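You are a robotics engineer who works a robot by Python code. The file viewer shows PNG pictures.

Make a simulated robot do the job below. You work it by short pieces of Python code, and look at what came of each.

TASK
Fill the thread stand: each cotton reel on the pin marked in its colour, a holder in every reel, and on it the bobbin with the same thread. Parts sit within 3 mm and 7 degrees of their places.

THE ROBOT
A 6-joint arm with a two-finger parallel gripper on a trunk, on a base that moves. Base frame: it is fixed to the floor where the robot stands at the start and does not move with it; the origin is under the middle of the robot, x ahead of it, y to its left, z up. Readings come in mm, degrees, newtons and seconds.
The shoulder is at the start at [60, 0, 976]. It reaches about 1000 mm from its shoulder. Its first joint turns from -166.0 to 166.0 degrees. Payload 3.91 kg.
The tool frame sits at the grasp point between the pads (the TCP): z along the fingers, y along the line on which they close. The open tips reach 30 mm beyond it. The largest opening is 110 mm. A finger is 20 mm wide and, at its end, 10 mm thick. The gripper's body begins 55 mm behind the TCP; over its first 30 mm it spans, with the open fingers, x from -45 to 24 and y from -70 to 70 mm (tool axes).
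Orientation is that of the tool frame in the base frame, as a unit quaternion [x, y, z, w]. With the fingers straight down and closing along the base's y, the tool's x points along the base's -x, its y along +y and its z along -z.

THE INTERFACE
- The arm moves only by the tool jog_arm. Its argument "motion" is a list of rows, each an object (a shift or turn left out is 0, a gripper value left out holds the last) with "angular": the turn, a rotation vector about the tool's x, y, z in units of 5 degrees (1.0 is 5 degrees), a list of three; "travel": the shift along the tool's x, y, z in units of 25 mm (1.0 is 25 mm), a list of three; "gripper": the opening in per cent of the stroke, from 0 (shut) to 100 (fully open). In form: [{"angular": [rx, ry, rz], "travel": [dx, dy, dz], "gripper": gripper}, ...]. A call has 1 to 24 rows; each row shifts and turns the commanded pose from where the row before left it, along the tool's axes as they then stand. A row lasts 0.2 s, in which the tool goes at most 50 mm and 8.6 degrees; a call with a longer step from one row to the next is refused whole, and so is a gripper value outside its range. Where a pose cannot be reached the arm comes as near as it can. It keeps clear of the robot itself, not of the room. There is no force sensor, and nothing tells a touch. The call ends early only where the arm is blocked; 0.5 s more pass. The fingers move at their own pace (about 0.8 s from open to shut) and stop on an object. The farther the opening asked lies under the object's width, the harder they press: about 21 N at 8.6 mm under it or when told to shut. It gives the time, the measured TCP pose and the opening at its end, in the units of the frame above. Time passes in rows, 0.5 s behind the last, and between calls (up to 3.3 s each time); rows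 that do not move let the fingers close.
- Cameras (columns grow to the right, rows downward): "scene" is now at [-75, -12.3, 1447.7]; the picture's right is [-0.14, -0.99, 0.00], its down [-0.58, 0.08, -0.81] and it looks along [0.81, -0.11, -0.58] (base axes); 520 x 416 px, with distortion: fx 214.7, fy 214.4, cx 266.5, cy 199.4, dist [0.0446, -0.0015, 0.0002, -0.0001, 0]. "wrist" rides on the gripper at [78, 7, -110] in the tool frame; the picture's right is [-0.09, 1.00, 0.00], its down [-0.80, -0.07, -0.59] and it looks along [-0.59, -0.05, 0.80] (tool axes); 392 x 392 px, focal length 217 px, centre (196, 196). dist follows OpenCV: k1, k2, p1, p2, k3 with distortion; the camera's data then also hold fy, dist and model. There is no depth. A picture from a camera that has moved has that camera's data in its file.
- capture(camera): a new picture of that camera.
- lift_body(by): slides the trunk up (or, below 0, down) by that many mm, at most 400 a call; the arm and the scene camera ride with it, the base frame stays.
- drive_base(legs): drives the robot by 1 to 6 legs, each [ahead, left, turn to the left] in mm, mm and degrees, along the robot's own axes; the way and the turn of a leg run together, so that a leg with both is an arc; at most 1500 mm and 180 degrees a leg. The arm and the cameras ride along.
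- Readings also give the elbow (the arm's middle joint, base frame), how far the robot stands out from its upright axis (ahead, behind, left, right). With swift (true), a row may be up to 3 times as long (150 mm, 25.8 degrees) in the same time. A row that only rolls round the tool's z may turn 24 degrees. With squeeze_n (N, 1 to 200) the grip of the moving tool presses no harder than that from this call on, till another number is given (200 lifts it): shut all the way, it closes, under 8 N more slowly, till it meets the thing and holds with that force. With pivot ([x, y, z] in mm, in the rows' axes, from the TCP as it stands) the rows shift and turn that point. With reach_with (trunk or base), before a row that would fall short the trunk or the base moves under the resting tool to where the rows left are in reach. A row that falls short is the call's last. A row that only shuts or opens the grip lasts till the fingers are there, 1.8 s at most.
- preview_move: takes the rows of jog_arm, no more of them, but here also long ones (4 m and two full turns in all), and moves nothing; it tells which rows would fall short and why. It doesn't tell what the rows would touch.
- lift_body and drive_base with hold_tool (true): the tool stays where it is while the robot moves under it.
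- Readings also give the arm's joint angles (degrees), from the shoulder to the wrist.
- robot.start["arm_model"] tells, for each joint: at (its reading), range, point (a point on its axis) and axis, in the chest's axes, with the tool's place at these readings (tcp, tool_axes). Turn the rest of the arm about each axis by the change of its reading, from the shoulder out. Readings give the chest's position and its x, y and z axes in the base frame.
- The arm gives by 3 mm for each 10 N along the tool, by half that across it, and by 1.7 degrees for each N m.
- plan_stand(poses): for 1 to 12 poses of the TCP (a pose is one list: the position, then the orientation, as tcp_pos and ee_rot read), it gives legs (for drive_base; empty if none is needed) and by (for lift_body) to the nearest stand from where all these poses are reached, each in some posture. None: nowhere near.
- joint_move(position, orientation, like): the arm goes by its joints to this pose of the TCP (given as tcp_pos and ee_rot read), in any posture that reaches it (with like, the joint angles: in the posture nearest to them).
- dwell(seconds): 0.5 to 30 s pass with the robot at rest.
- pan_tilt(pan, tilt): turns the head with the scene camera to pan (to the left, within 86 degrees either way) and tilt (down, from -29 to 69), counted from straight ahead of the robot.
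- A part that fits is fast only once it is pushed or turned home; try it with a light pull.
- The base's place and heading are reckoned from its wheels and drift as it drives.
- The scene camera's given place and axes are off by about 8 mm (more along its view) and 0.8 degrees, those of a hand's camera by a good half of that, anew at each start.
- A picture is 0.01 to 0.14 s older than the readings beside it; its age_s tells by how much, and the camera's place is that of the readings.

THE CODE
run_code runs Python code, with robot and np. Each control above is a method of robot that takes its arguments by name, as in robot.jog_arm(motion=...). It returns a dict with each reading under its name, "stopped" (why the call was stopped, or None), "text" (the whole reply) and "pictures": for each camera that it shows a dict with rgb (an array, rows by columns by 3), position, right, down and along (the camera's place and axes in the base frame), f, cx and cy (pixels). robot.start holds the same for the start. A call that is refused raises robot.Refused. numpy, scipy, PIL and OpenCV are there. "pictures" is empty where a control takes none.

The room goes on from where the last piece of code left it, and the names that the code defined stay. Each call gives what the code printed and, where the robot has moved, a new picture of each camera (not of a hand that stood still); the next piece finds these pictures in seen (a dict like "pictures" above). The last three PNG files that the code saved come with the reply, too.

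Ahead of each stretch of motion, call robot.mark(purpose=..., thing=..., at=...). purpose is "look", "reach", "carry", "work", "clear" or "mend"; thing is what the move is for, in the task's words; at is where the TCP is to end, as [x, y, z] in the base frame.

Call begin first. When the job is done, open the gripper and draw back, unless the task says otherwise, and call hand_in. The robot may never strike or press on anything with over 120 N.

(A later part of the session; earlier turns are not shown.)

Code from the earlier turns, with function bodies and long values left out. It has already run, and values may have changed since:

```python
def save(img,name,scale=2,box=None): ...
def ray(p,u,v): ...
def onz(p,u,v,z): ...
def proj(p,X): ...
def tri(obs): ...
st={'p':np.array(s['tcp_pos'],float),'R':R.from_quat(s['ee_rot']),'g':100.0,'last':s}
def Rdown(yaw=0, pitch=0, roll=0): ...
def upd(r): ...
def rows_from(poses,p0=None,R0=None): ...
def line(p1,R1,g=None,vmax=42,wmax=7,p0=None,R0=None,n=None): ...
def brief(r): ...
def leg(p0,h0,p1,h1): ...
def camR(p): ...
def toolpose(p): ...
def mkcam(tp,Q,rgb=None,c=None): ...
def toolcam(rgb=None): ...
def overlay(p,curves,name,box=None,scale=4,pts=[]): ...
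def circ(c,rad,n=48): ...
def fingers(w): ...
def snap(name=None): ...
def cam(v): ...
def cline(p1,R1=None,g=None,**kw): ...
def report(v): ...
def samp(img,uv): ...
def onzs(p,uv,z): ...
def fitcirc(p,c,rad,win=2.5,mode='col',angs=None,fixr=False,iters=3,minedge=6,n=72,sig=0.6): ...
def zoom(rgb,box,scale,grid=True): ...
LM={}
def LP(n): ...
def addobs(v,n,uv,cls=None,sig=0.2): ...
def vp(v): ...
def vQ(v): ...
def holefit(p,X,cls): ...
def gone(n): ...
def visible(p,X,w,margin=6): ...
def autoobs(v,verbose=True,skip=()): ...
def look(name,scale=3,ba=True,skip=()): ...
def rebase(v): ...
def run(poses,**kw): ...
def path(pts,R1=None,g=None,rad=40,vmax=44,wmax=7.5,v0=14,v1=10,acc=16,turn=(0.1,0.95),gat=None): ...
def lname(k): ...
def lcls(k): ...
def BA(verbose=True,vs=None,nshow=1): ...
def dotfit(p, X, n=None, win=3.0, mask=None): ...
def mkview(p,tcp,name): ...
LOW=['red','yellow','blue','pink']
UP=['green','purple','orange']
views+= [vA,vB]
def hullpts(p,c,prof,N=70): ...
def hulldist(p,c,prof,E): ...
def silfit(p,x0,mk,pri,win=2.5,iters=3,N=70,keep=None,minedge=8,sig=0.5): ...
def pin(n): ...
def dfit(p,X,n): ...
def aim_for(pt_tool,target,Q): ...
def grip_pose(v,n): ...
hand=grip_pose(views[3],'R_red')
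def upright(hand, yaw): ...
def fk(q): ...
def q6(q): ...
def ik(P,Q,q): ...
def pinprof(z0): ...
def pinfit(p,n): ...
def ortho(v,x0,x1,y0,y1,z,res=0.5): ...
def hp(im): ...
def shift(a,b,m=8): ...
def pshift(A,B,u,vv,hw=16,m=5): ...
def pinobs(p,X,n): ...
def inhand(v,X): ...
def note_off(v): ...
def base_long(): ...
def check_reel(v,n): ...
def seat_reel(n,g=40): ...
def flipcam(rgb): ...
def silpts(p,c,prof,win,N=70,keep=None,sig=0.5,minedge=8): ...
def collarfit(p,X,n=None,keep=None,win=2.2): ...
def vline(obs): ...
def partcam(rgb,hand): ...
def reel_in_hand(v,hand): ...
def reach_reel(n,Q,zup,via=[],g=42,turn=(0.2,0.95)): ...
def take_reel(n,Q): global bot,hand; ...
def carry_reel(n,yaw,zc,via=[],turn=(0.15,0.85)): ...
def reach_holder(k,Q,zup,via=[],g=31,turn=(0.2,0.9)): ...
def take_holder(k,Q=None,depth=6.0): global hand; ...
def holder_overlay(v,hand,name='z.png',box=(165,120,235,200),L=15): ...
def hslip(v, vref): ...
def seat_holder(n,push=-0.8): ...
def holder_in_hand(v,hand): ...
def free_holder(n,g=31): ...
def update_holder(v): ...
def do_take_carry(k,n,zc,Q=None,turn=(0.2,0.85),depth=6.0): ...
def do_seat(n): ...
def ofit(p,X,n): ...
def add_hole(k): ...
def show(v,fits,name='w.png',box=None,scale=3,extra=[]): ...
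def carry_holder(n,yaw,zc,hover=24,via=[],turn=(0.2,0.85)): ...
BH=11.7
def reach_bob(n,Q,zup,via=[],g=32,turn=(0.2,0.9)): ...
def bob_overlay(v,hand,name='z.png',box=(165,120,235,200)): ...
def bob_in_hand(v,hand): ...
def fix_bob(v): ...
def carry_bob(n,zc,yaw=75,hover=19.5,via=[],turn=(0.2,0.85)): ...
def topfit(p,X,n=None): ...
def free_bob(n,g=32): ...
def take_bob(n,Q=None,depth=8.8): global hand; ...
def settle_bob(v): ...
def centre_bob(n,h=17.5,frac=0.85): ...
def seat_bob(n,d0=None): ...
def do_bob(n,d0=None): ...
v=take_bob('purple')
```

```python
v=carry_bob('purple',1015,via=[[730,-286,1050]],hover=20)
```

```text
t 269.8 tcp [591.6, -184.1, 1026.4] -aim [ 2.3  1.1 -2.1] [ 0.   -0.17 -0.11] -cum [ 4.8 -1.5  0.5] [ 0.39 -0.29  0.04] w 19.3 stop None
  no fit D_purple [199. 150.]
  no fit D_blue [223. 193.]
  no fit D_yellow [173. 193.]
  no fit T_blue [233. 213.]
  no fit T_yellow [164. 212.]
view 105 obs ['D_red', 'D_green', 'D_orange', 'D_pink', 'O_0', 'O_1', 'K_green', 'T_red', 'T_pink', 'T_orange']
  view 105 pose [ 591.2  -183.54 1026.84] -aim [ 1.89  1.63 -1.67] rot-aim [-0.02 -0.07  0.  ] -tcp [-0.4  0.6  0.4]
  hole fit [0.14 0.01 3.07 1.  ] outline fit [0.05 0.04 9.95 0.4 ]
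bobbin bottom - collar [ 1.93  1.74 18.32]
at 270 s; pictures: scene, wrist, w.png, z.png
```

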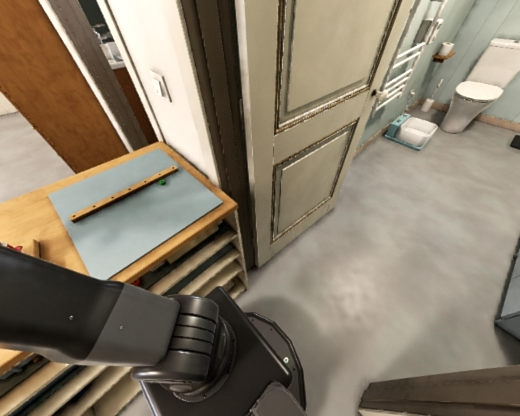

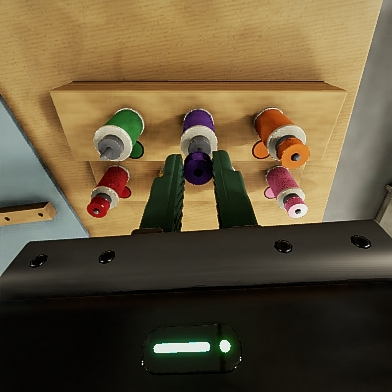

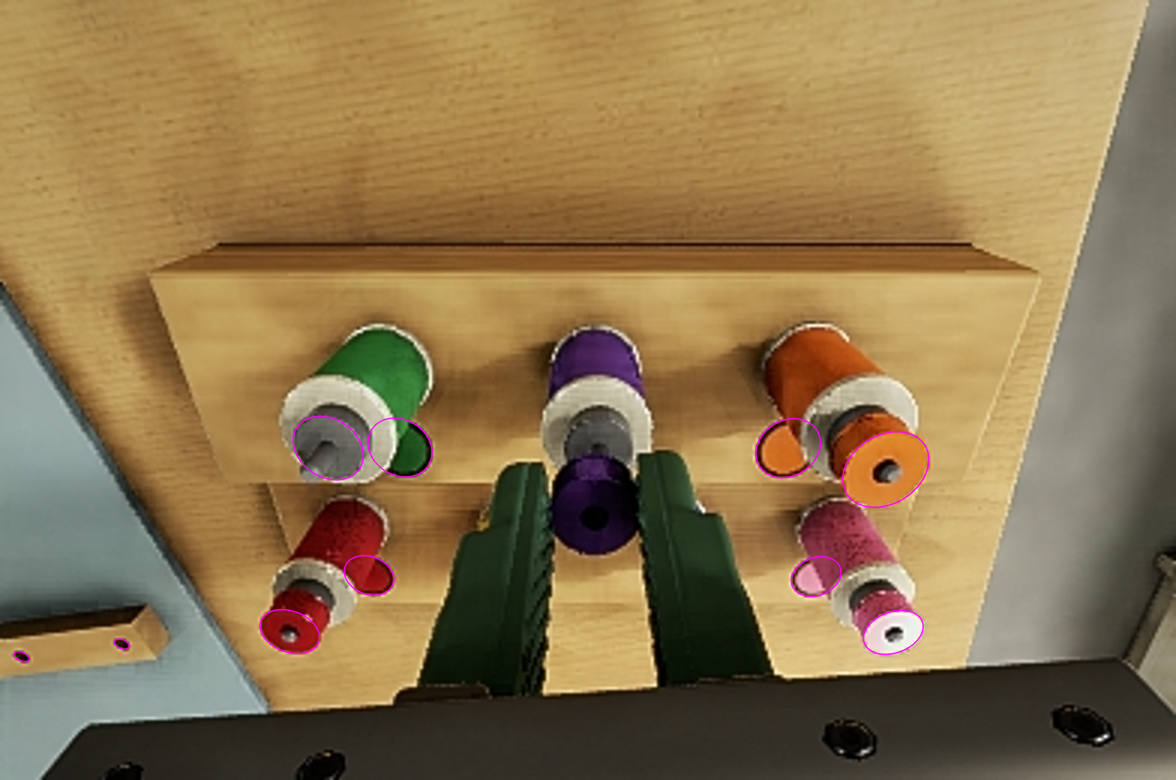

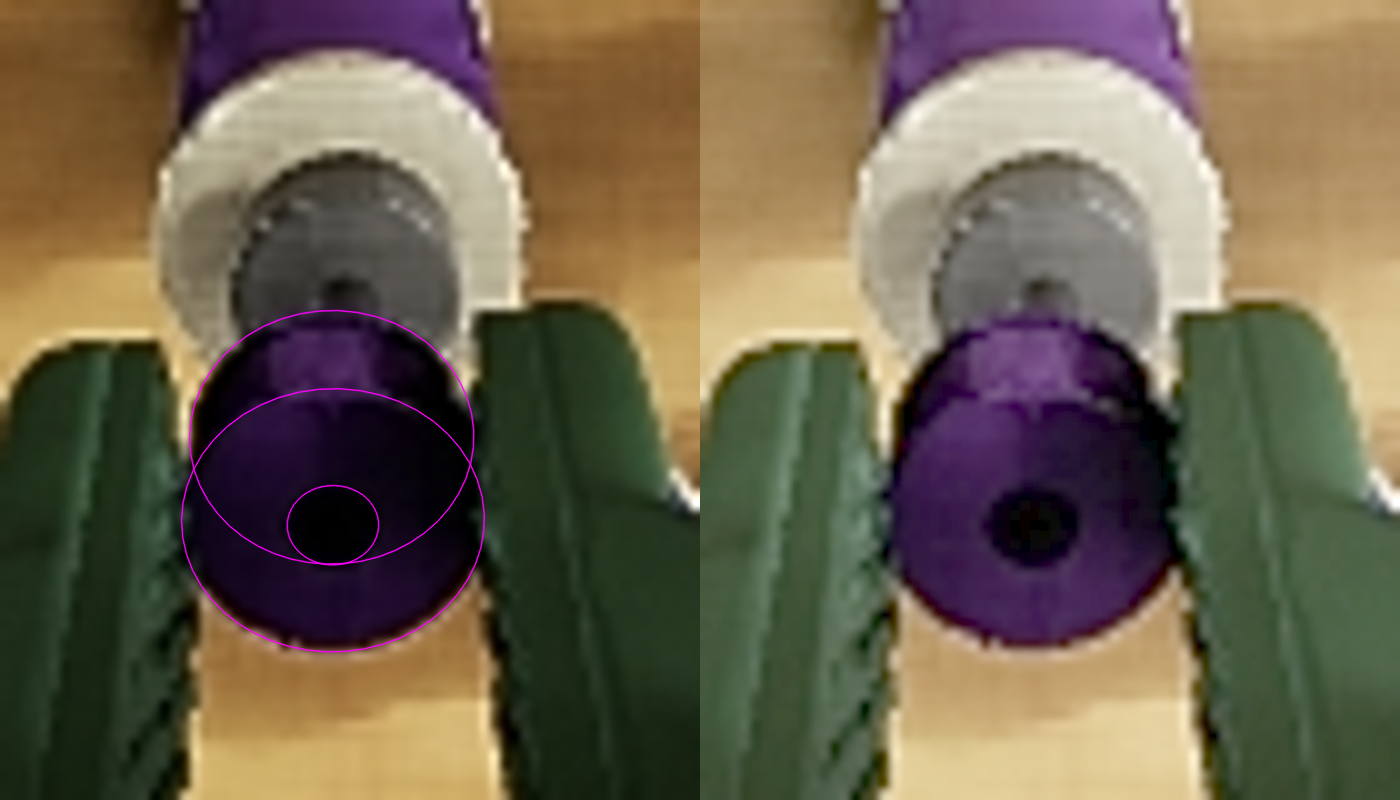

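```python
v=do_bob('purple')
v=reach_bob('green',Rdown(75),1050,via=[[740,-194,1045]])
v=take_bob('green');settle_bob(v)
```

```text
t 271.9 tcp [589.3, -184.4, 1009.8] -aim [-1.1  0.9  2.1] [ 0.02 -0.09 -0.12] -cum [3.4 0.  3. ] [ 0.39 -0.29  0.04] w 19.3 stop None
  no fit D_purple [197. 159.]
  no fit D_pink [274. 201.]
  no fit D_blue [223. 201.]
  no fit D_yellow [171. 201.]
  no fit T_yellow [160. 224.]
view 106 obs ['D_red', 'D_green', 'D_orange', 'O_0', 'K_green', 'T_red', 'T_orange']
  view 106 pose [ 589.93 -185.06 1009.25] -aim [-0.48  0.24  1.51] rot-aim [-0.06  0.02 -0.02] -tcp [ 0.6 -0.7 -0.6]
bobbin bottom - collar [0.65 0.19 0.72]
  hole fit [-0.13 -0.09  3.02  0.85] outline fit [0.61 0.02 9.4  0.35]
t 272.6 tcp [588.8, -184.1, 1009.9] -aim [-1.1  1.   0.7] [-0.01 -0.19 -0.1 ] -cum [2.9 0.3 3.1] [ 0.3  -0.36  0.04] w 35.1 stop None
  no fit D_red [119. 200.]
  no fit D_green [129. 157.]
  no fit D_purple [197. 158.]
  no fit D_pink [275. 200.]
  no fit D_blue [223. 200.]
  no fit D_yellow [171. 200.]
  no fit T_yellow [160. 223.]
view 107 obs ['D_orange', 'O_0', 'K_green', 'T_red', 'T_orange']
  view 107 pose [ 589.4  -184.92 1009.09] -aim [-0.53  0.14 -0.16] rot-aim [ 0.07 -0.13  0.01] -tcp [ 0.6 -0.8 -0.8]
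bobbin top - collar (array([ 0.3 ,  0.44, 11.9 ]), np.float64(0.8857142857142857))
bobbin - pin [-0.07  1.57 75.59]
t 277.1 tcp [1119.4, -218.7, 918.2] -aim [ 0.1 -0.1  1.3] [0.22 0.46 0.05] -cum [4.  1.1 3.9] [0.56 0.3  0.21] w 35.1 stop None
  no fit O_4 [259. 195.]
view 108 obs ['B_green', 'O_3', 'O_5', 'O_6']
  view 108 pose [1119.5  -218.63  918.45] -aim [ 0.25 -0.04  1.51] rot-aim [0.24 0.35 0.02] -tcp [0.1 0.1 0.2]
bobbin top in tool frame [ 0.11 -0.02 38.51] seen
t 278.7 tcp [1120.4, -220.5, 900.2] -aim [ 0.9 -1.8 -1.5] [-0.08  0.2   0.03] -cum [ 4.9 -0.4  2.6] [0.49 0.39 0.21] w 19.3 stop None
view 109 obs ['O_3', 'O_4', 'O_5', 'O_6']
  view 109 pose [1120.38 -220.05  900.62] -aim [ 0.84 -1.33 -1.12] rot-aim [-0.03  0.07  0.07] -tcp [-0.   0.4  0.4]
by old place [-1.1  1.3 20.7]
  hole fit [-0.13  0.08  3.13  1.  ] outline fit [-0.37 -0.03  9.85  0.38]
  hole fit [-0.13  0.08  3.13  1.  ] outline fit [-0.37 -0.03  9.85  0.38]
  hole fit [0.12 0.05 3.12 1.  ] outline fit [-0.12 -0.03  9.85  0.37]
[-0.91  0.02 20.8 ] [0.   0.01]
at 279 s; pictures: scene, wrist, z2.png, w.png, z.png
```

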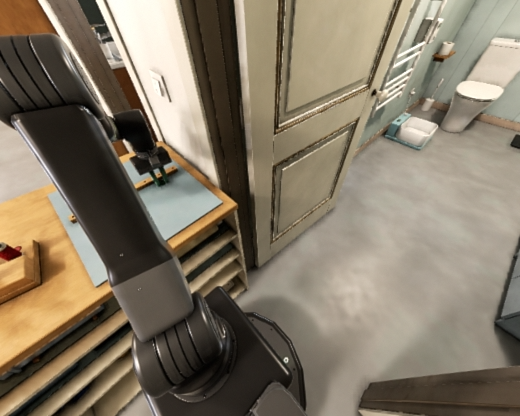

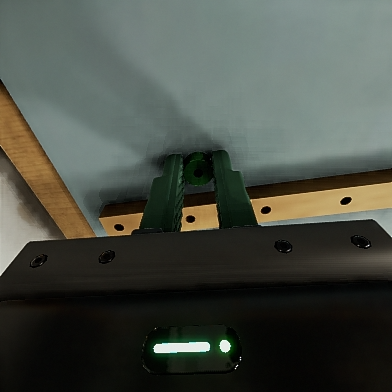

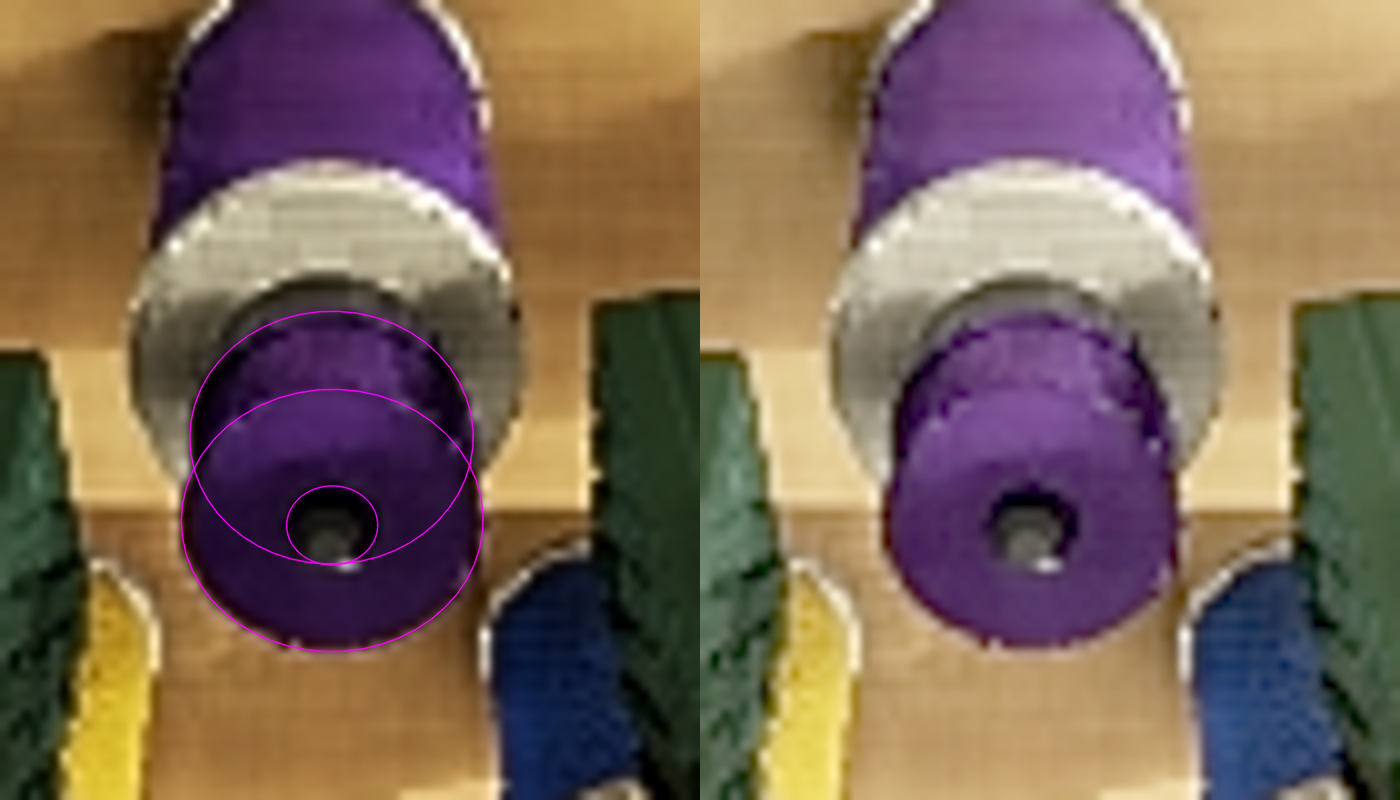

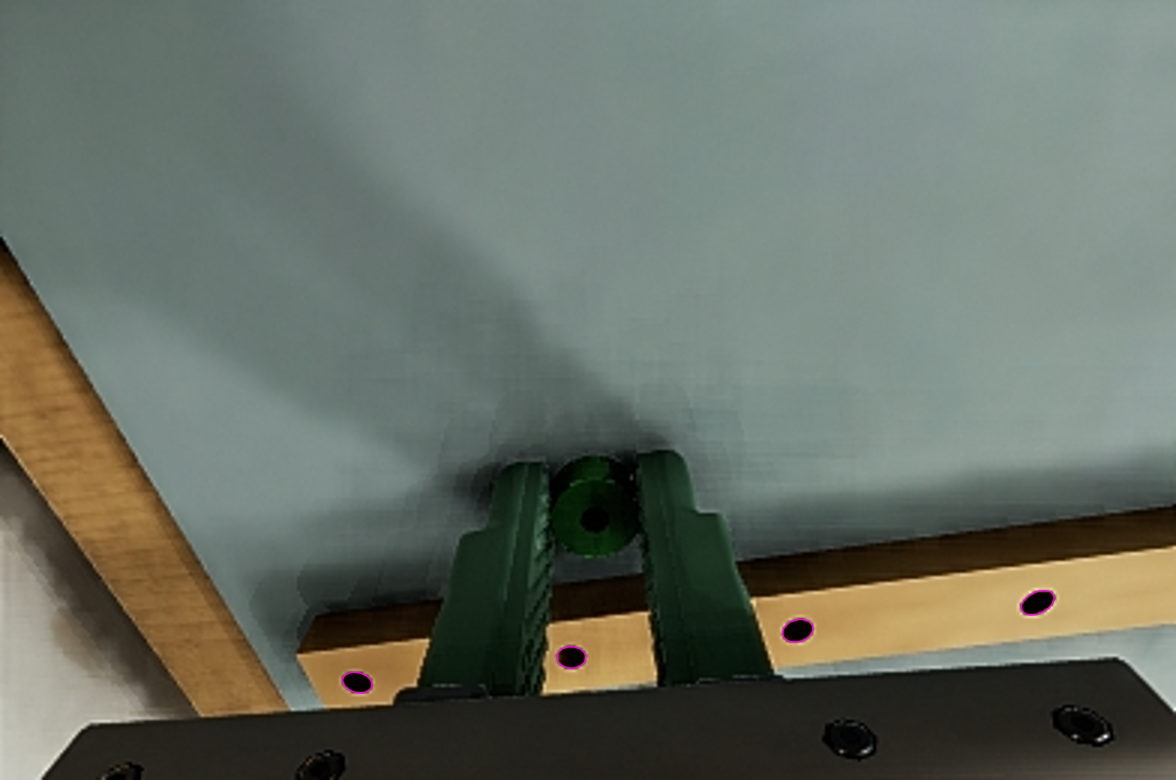

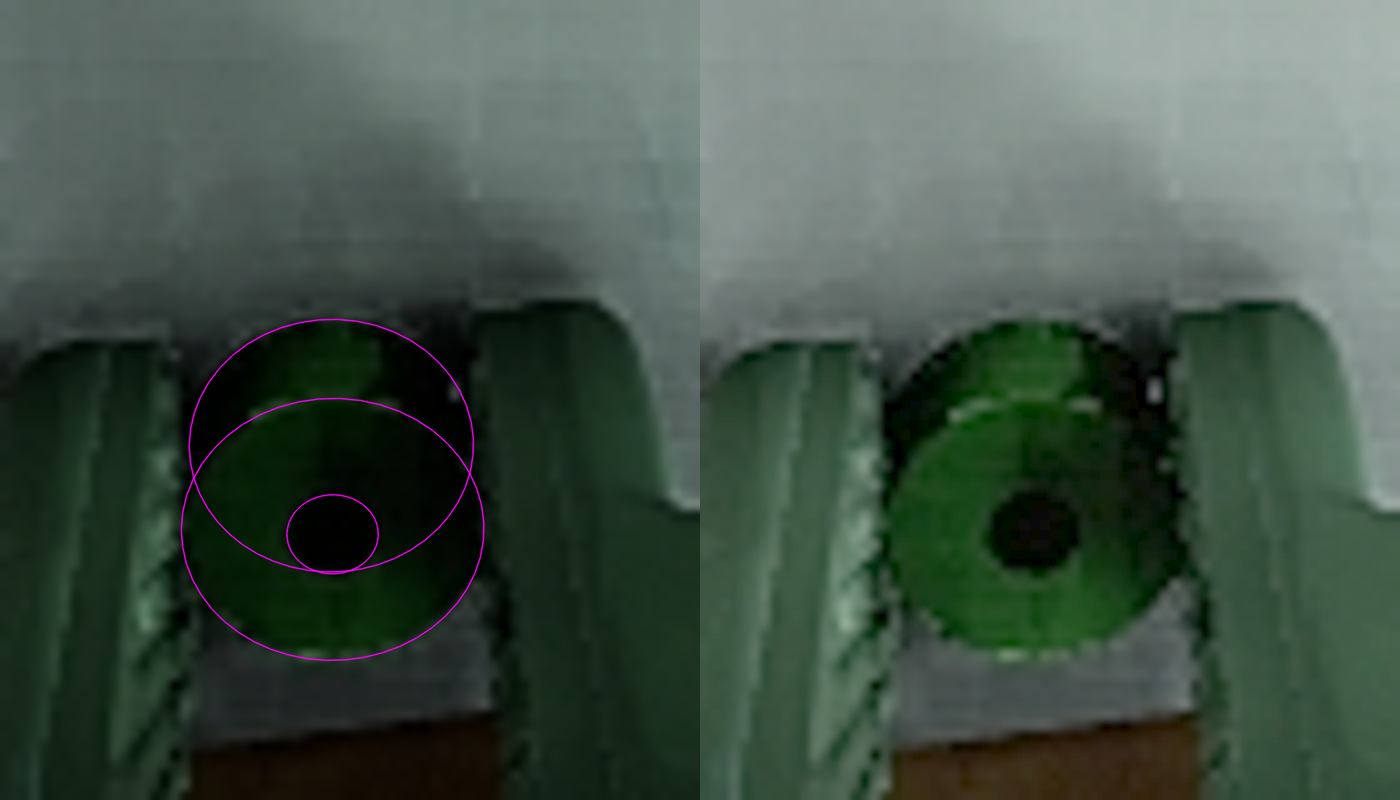

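```python
v=carry_bob('green',1015,hover=20)
```

```text
t 283.0 tcp [656.8, -210.6, 1030.7] -aim [ 2.5 -0.5  2.4] [-0.07  0.18 -0.11] -cum [ 6.2 -3.1  3.6] [0.33 0.11 0.05] w 19.3 stop None
  no fit D_red [173. 192.]
  no fit D_green [198. 150.]
  no fit D_yellow [222. 192.]
  no fit T_red [164. 210.]
  no fit T_yellow [230. 211.]
view 110 obs ['D_purple', 'D_orange', 'D_pink', 'D_blue', 'O_0', 'O_1', 'O_2', 'T_blue', 'T_pink', 'T_purple']
  view 110 pose [ 656.98 -209.55 1030.38] -aim [2.7  0.56 2.04] rot-aim [-0.    0.09  0.  ] -tcp [ 0.2  1.  -0.3]
  hole fit [0.17 0.04 3.14 1.  ] outline fit [ 0.3  -0.   10.05  0.39]
bobbin bottom - collar [ 2.7   0.8  22.03]
at 283 s; pictures: scene, wrist, w.png, z.png
```

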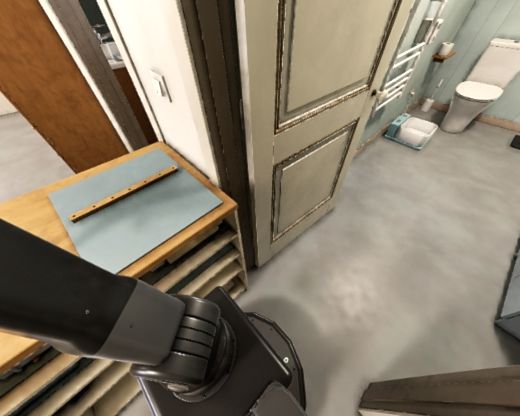

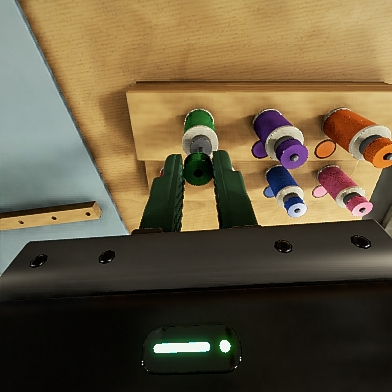

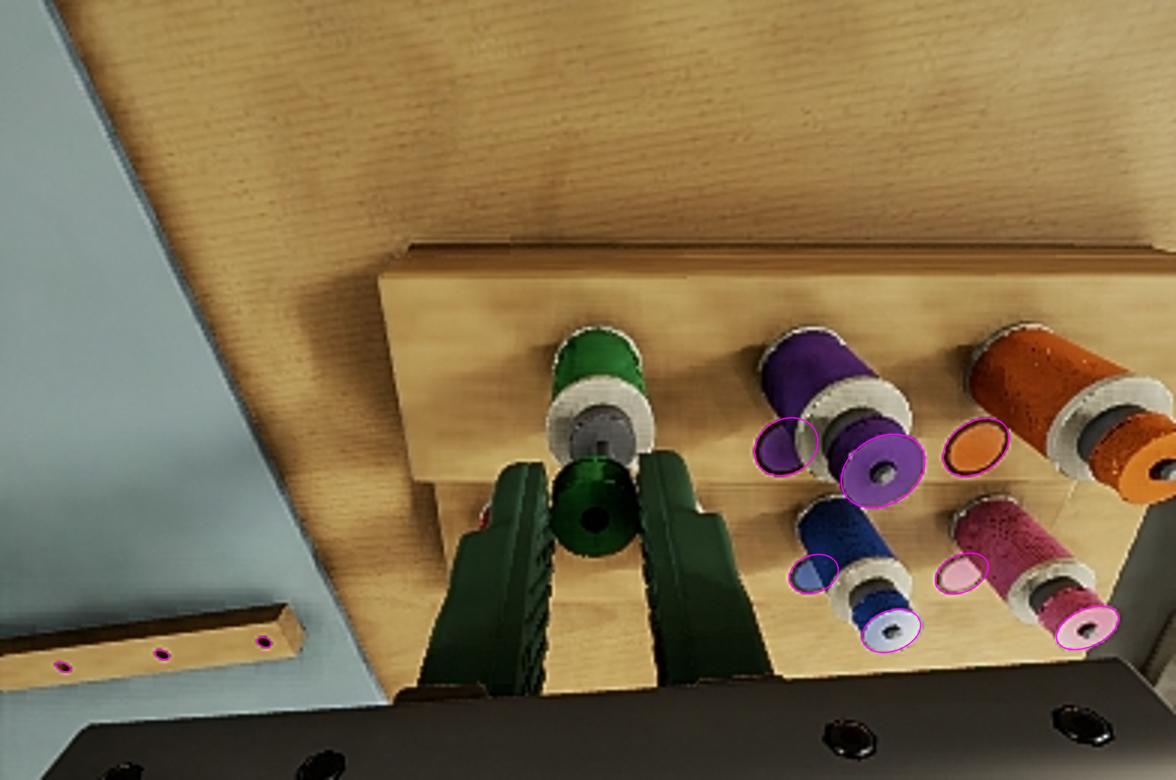

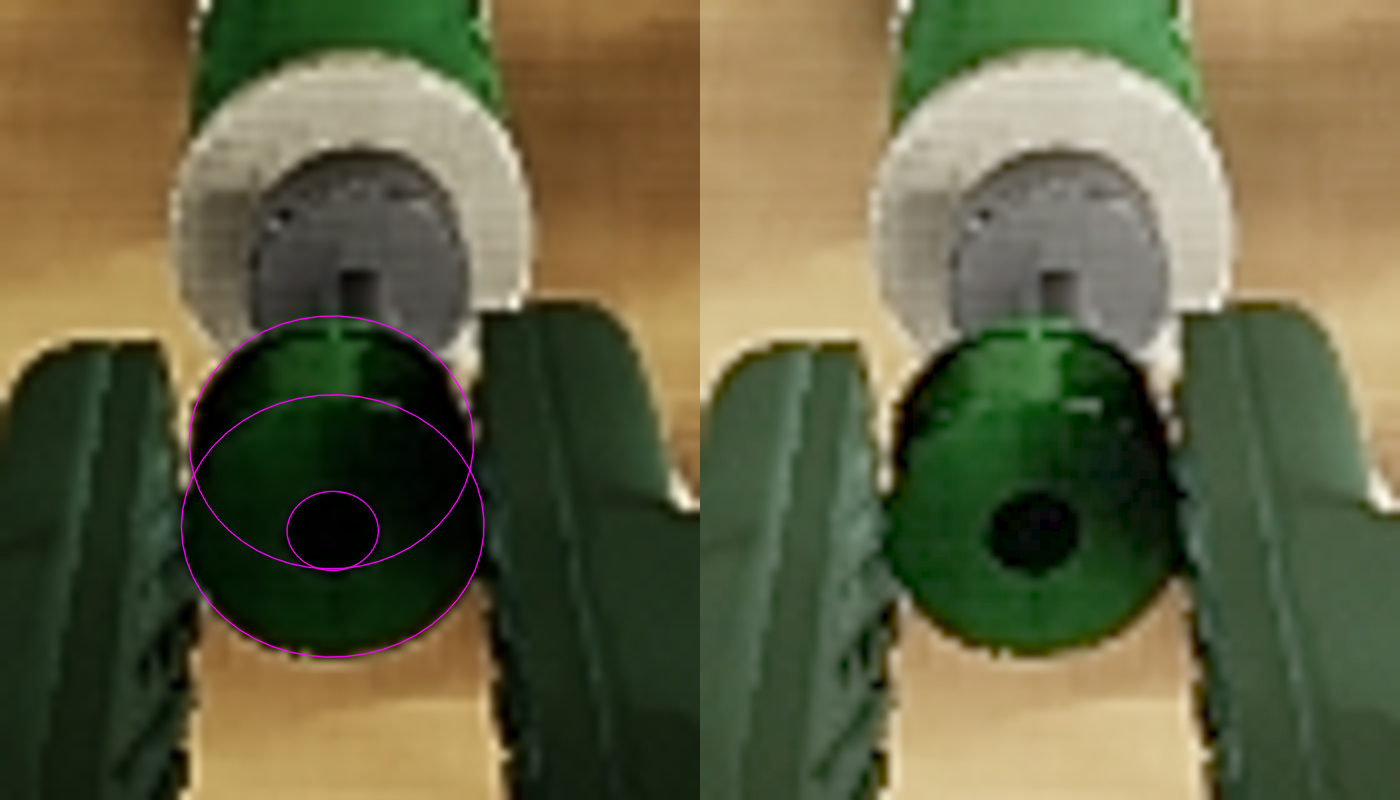

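```python
v=do_bob('green')
base_long();c=st['cp']
robot.mark(purpose='clear',thing='filled thread stand',at=[592,-235,1115])
run(path([[c[0],c[1],1065],[592,-235,1115]],Rdown(75),100,rad=25,gat=45))
v=look('final');save(v['rgb'],'final.png',6,(80,100,310,245))
```

```text
t 285.1 tcp [654.7, -211.1, 1009.0] -aim [-1.5 -0.4  0.6] [0.   0.   0.04] -cum [ 4.9 -2.3  3.9] [0.4  0.01 0.21] w 19.3 stop None
  no fit D_red [171. 202.]
  no fit D_green [197. 161.]
  no fit D_blue [274. 202.]
  no fit D_yellow [223. 202.]
  no fit T_red [160. 226.]
view 111 obs ['D_purple', 'D_orange', 'D_pink', 'O_0', 'O_1', 'O_2', 'T_purple']
  view 111 pose [ 654.49 -210.74 1008.42] -aim [-1.68 -0.02 -0.01] rot-aim [-0.05 -0.02 -0.01] -tcp [-0.2  0.4 -0.6]
bobbin bottom - collar [ 0.21 -0.41  0.07]
  hole fit [0.07 0.07 3.22 0.82] outline fit [ 0.22 -0.02  9.91  0.33]
t 285.8 tcp [653.3, -210.0, 1007.7] -aim [-1.2  0.7 -0.7] [-0.04 -0.05  0.05] -cum [ 3.5 -1.2  2.6] [ 0.31 -0.06  0.22] w 35.5 stop None
  no fit D_red [170. 203.]
  no fit D_green [196. 161.]
  no fit D_blue [274. 203.]
  no fit D_yellow [222. 203.]
  no fit T_red [159. 226.]
view 112 obs ['D_purple', 'D_orange', 'D_pink', 'O_0', 'O_1', 'O_2', 'T_purple']
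  view 112 pose [ 654.35 -210.74 1007.64] -aim [-0.14  0.   -0.78] rot-aim [-0.03 -0.02  0.09] -tcp [ 1.  -0.7 -0.1]
bobbin top - collar (array([ 0.41, -0.59, 11.88]), np.float64(0.7142857142857143))
bobbin - pin [-0.47  0.3  75.57]
t 287.6 tcp [590.4, -235.1, 1116.4] -aim [-1.6 -0.1  1.4] [ 0.3  -0.2  -0.11] -cum [ 2.9 -1.7  3.2] [ 0.71 -0.24  0.07] w 110.0 stop None
  no fit D_red [150. 185.]
  no fit D_green [163. 154.]
  no fit D_blue [225. 185.]
  no fit D_yellow [188. 185.]
  no fit O_0 [ 86. 203.]
  no fit O_1 [ 60. 206.]
view 113 obs ['D_purple', 'D_orange', 'D_pink', 'O_2', 'O_3', 'T_blue', 'T_red', 'T_yellow', 'T_pink', 'T_orange', 'T_purple', 'T_green']
  outlier 113 D_purple [-3.02  0.19]
  view 113 pose [ 590.74 -235.37 1115.76] -aim [-1.26 -0.37  0.76] rot-aim [ 0.28 -0.13 -0.1 ] -tcp [ 0.3 -0.3 -0.6]
at 288 s; pictures: scene, wrist, z2.png, w.png, final.png
```

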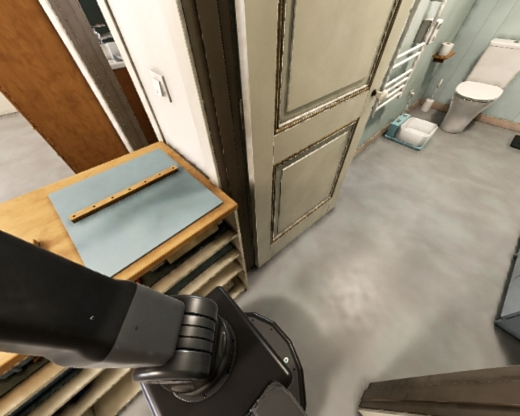

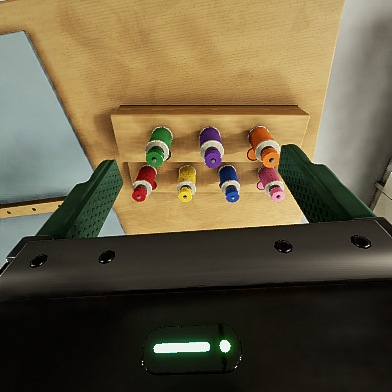

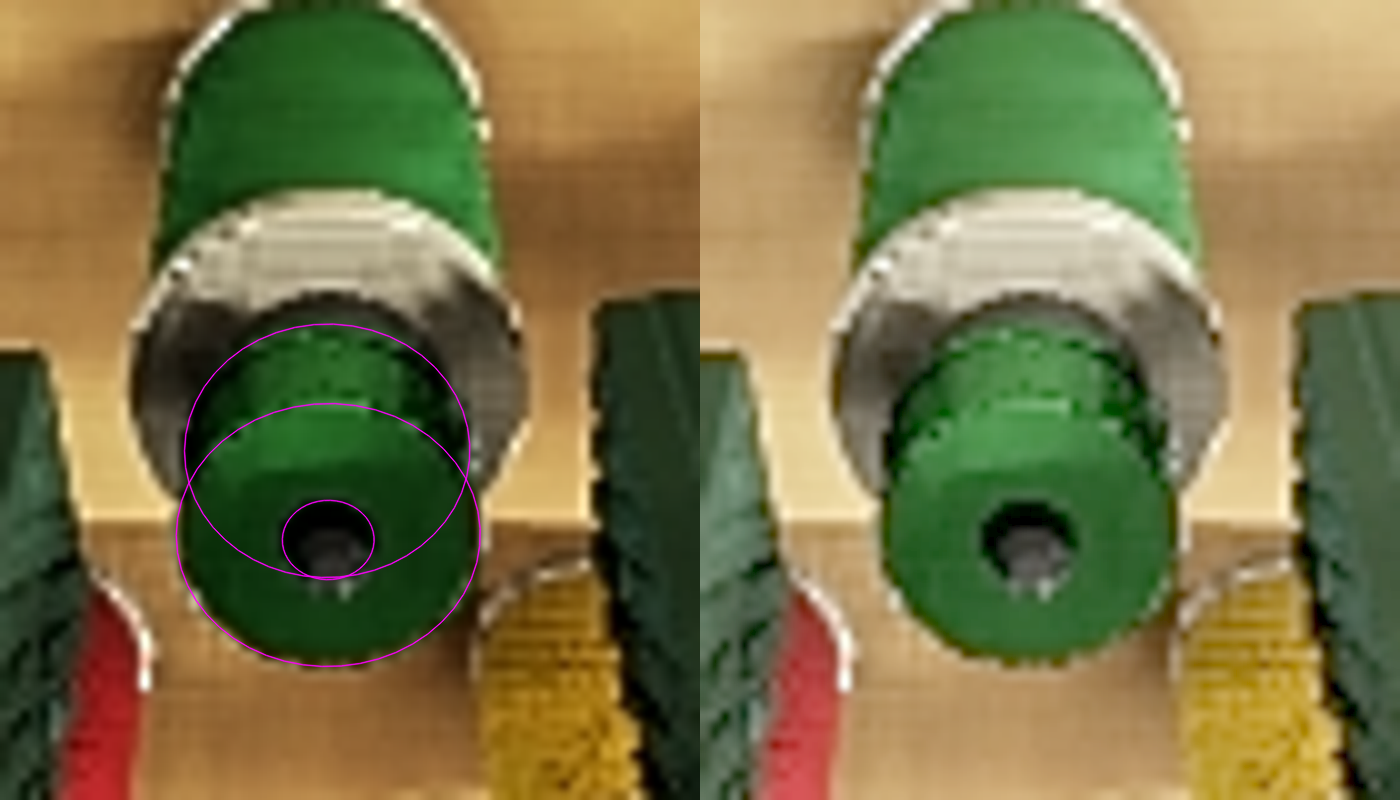

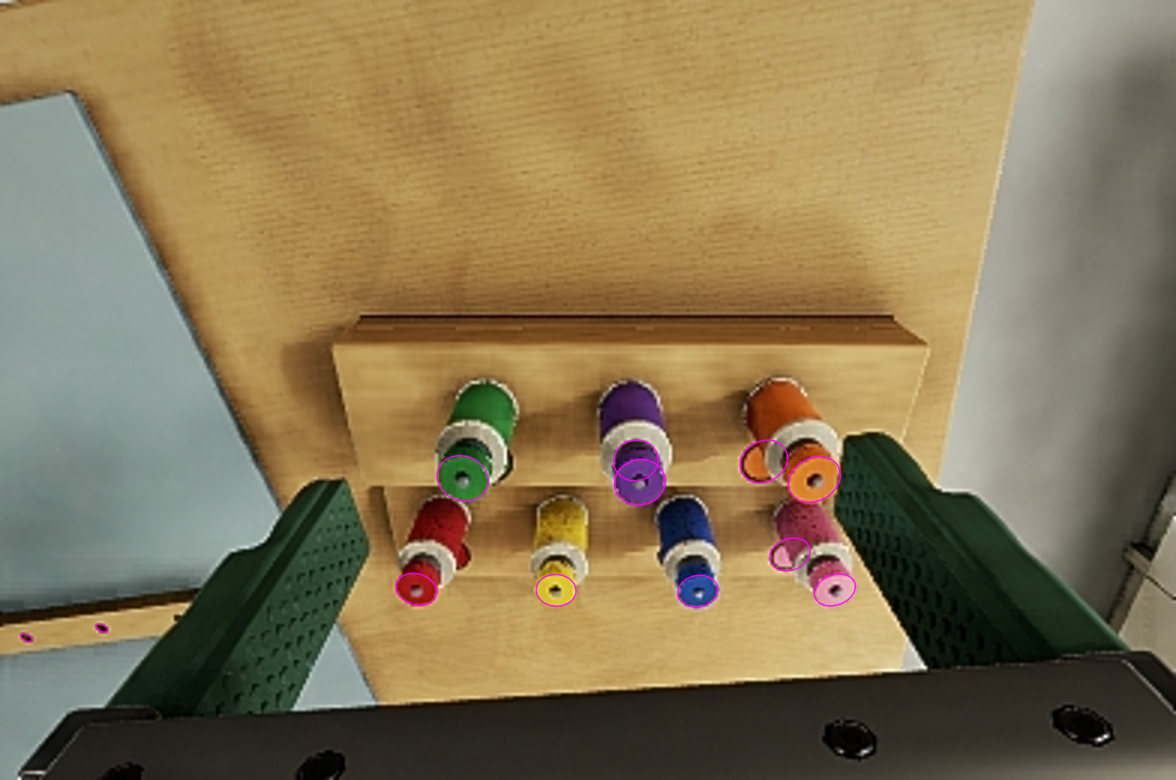

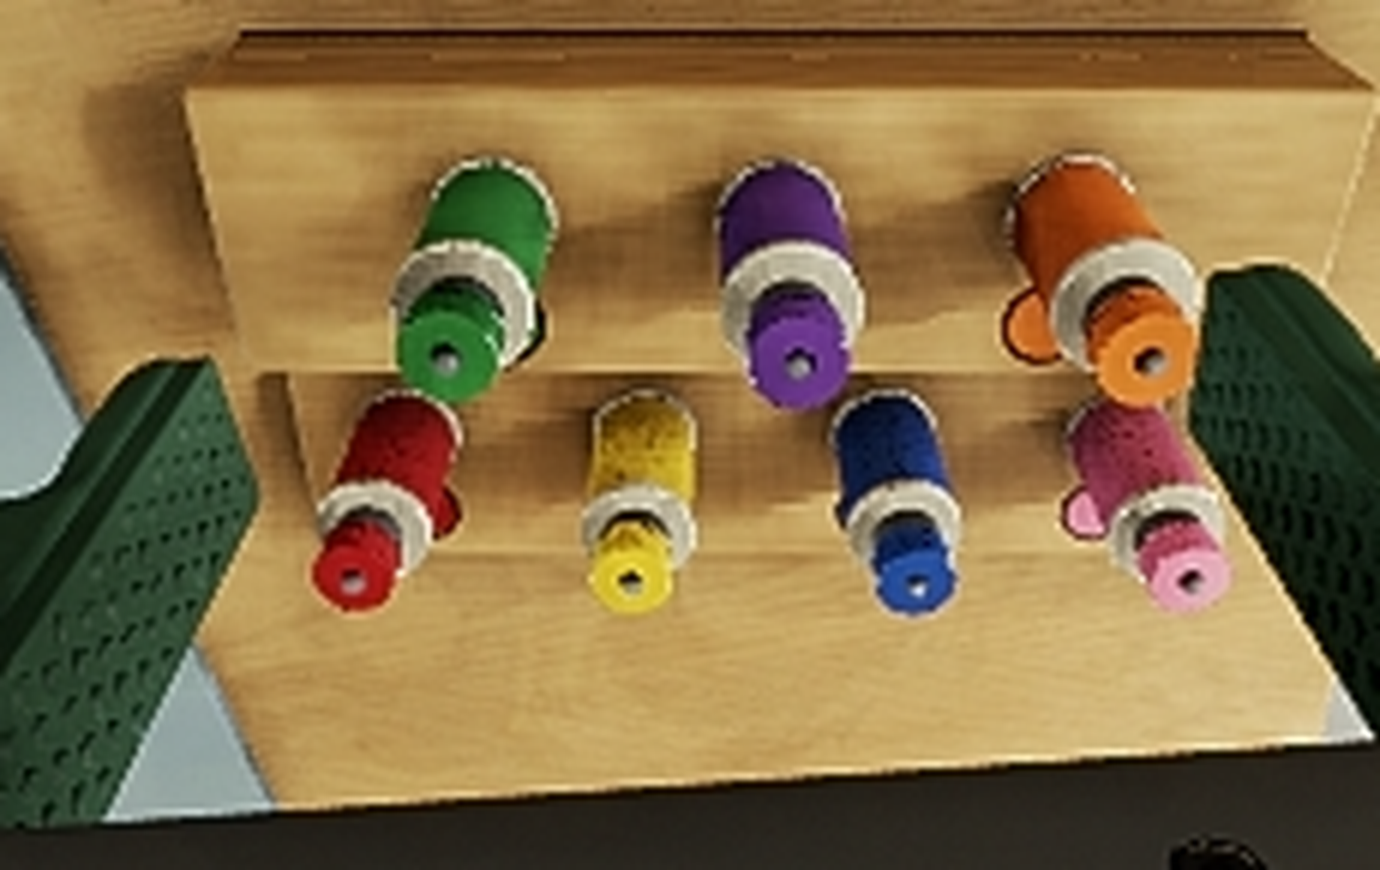

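```python
from PIL import Image
try:
    for n in LOW+UP:
        print(n, np.round(np.array(LP('T_'+n))-np.array(pin(n)),1))
except Exception as e:
    print('recheck err', repr(e))
for cam in ('wrist','scene'):
    r = robot.capture(camera=cam)
    p = r['pictures'][cam]
    im = Image.fromarray(np.asarray(p['rgb']).astype('uint8'))
    im = im.resize((im.width*3, im.height*3), Image.LANCZOS)
    im.save(f'final_{cam}.png')
print(r['text'])
```

```text
red [ 1.2 -0.9 75.6]
yellow [ 1.  -0.4 75.6]
blue [-0.5  1.  75.6]
pink [ 0.1 -0.7 75.6]
green [-0.5  0.3 75.6]
purple [-0.1  1.5 75.6]
orange [ 0.1  0.5 75.6]
taken
at 288 s; pictures: final_wrist.png, final_scene.png
```

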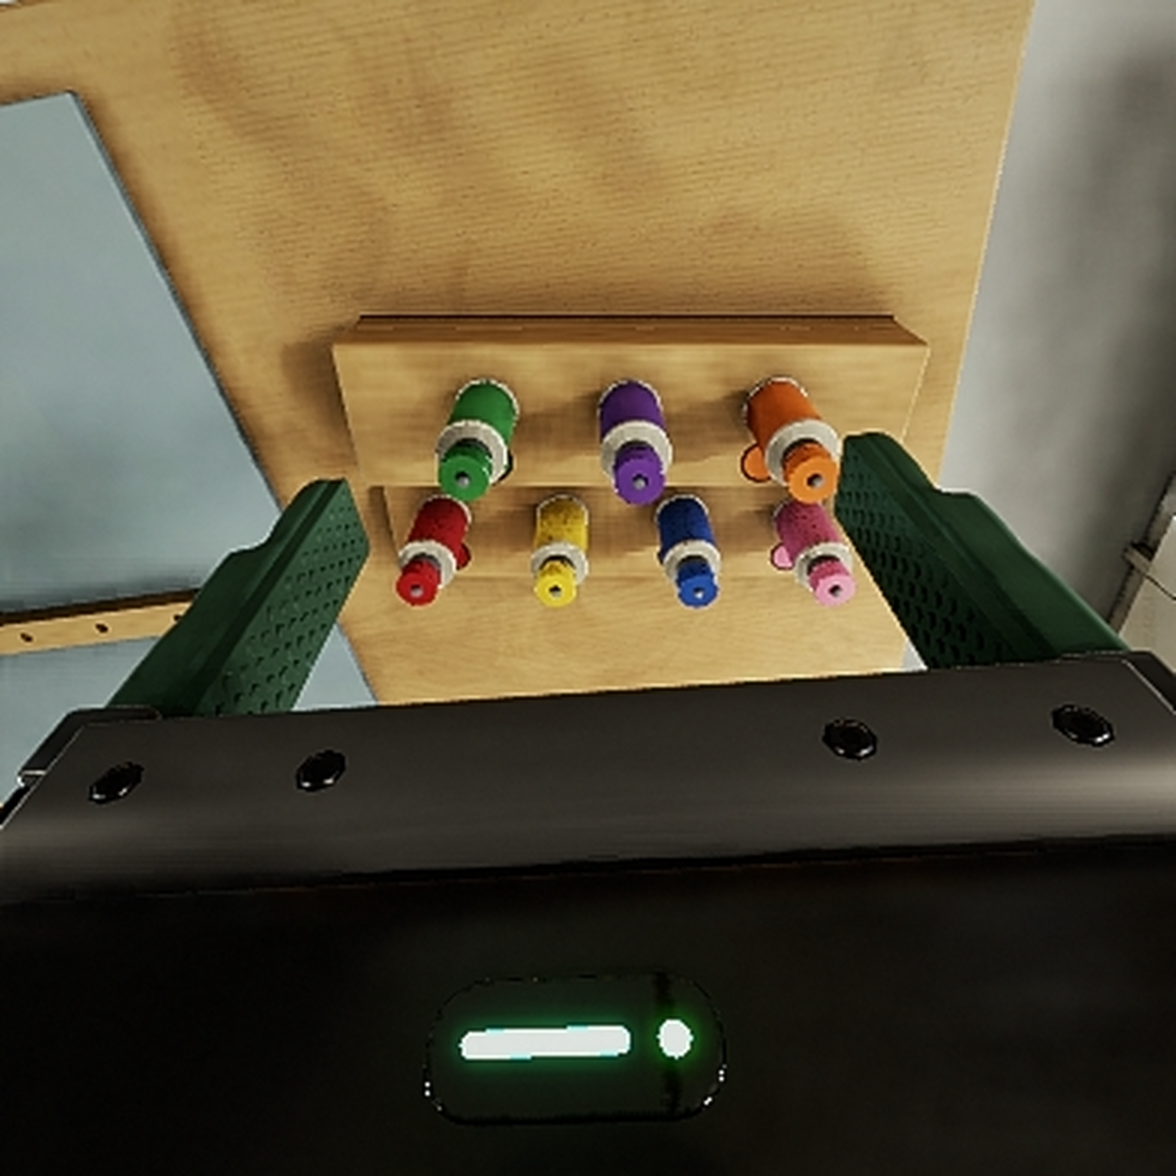

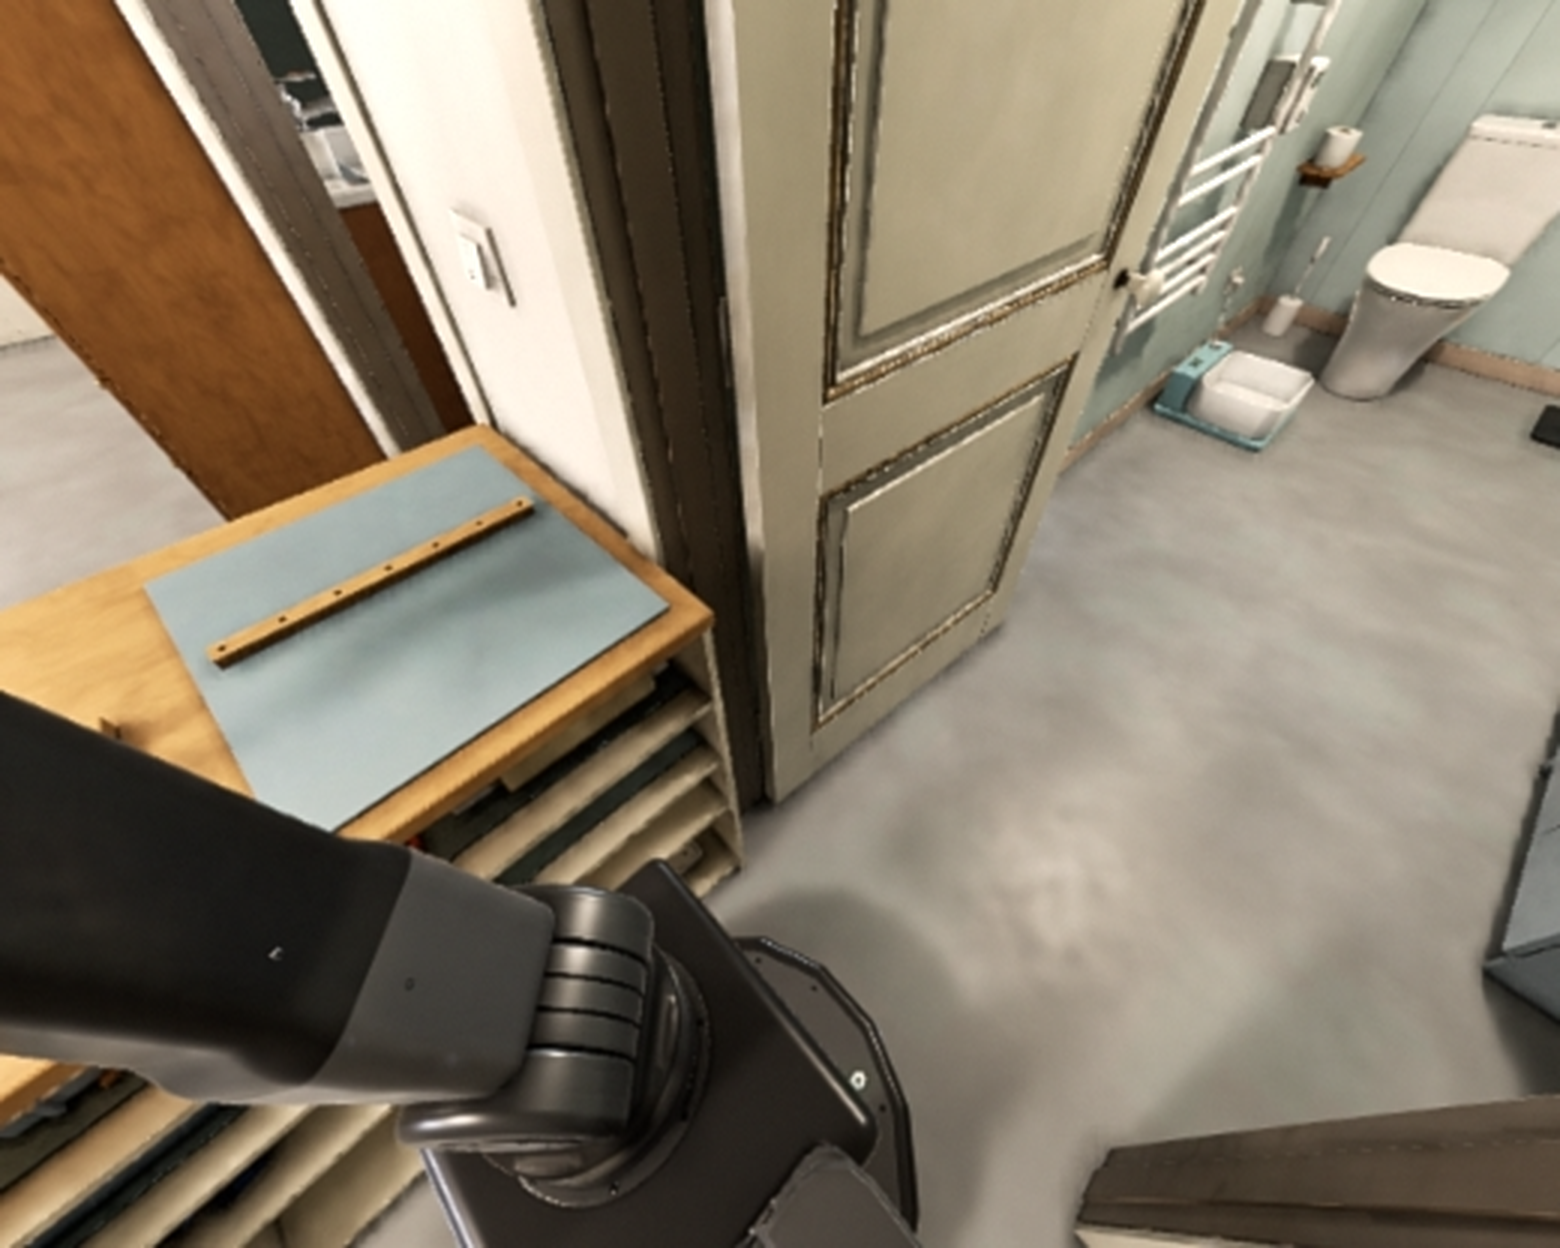

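Request:
hand_in()

```text
Handed in.
```

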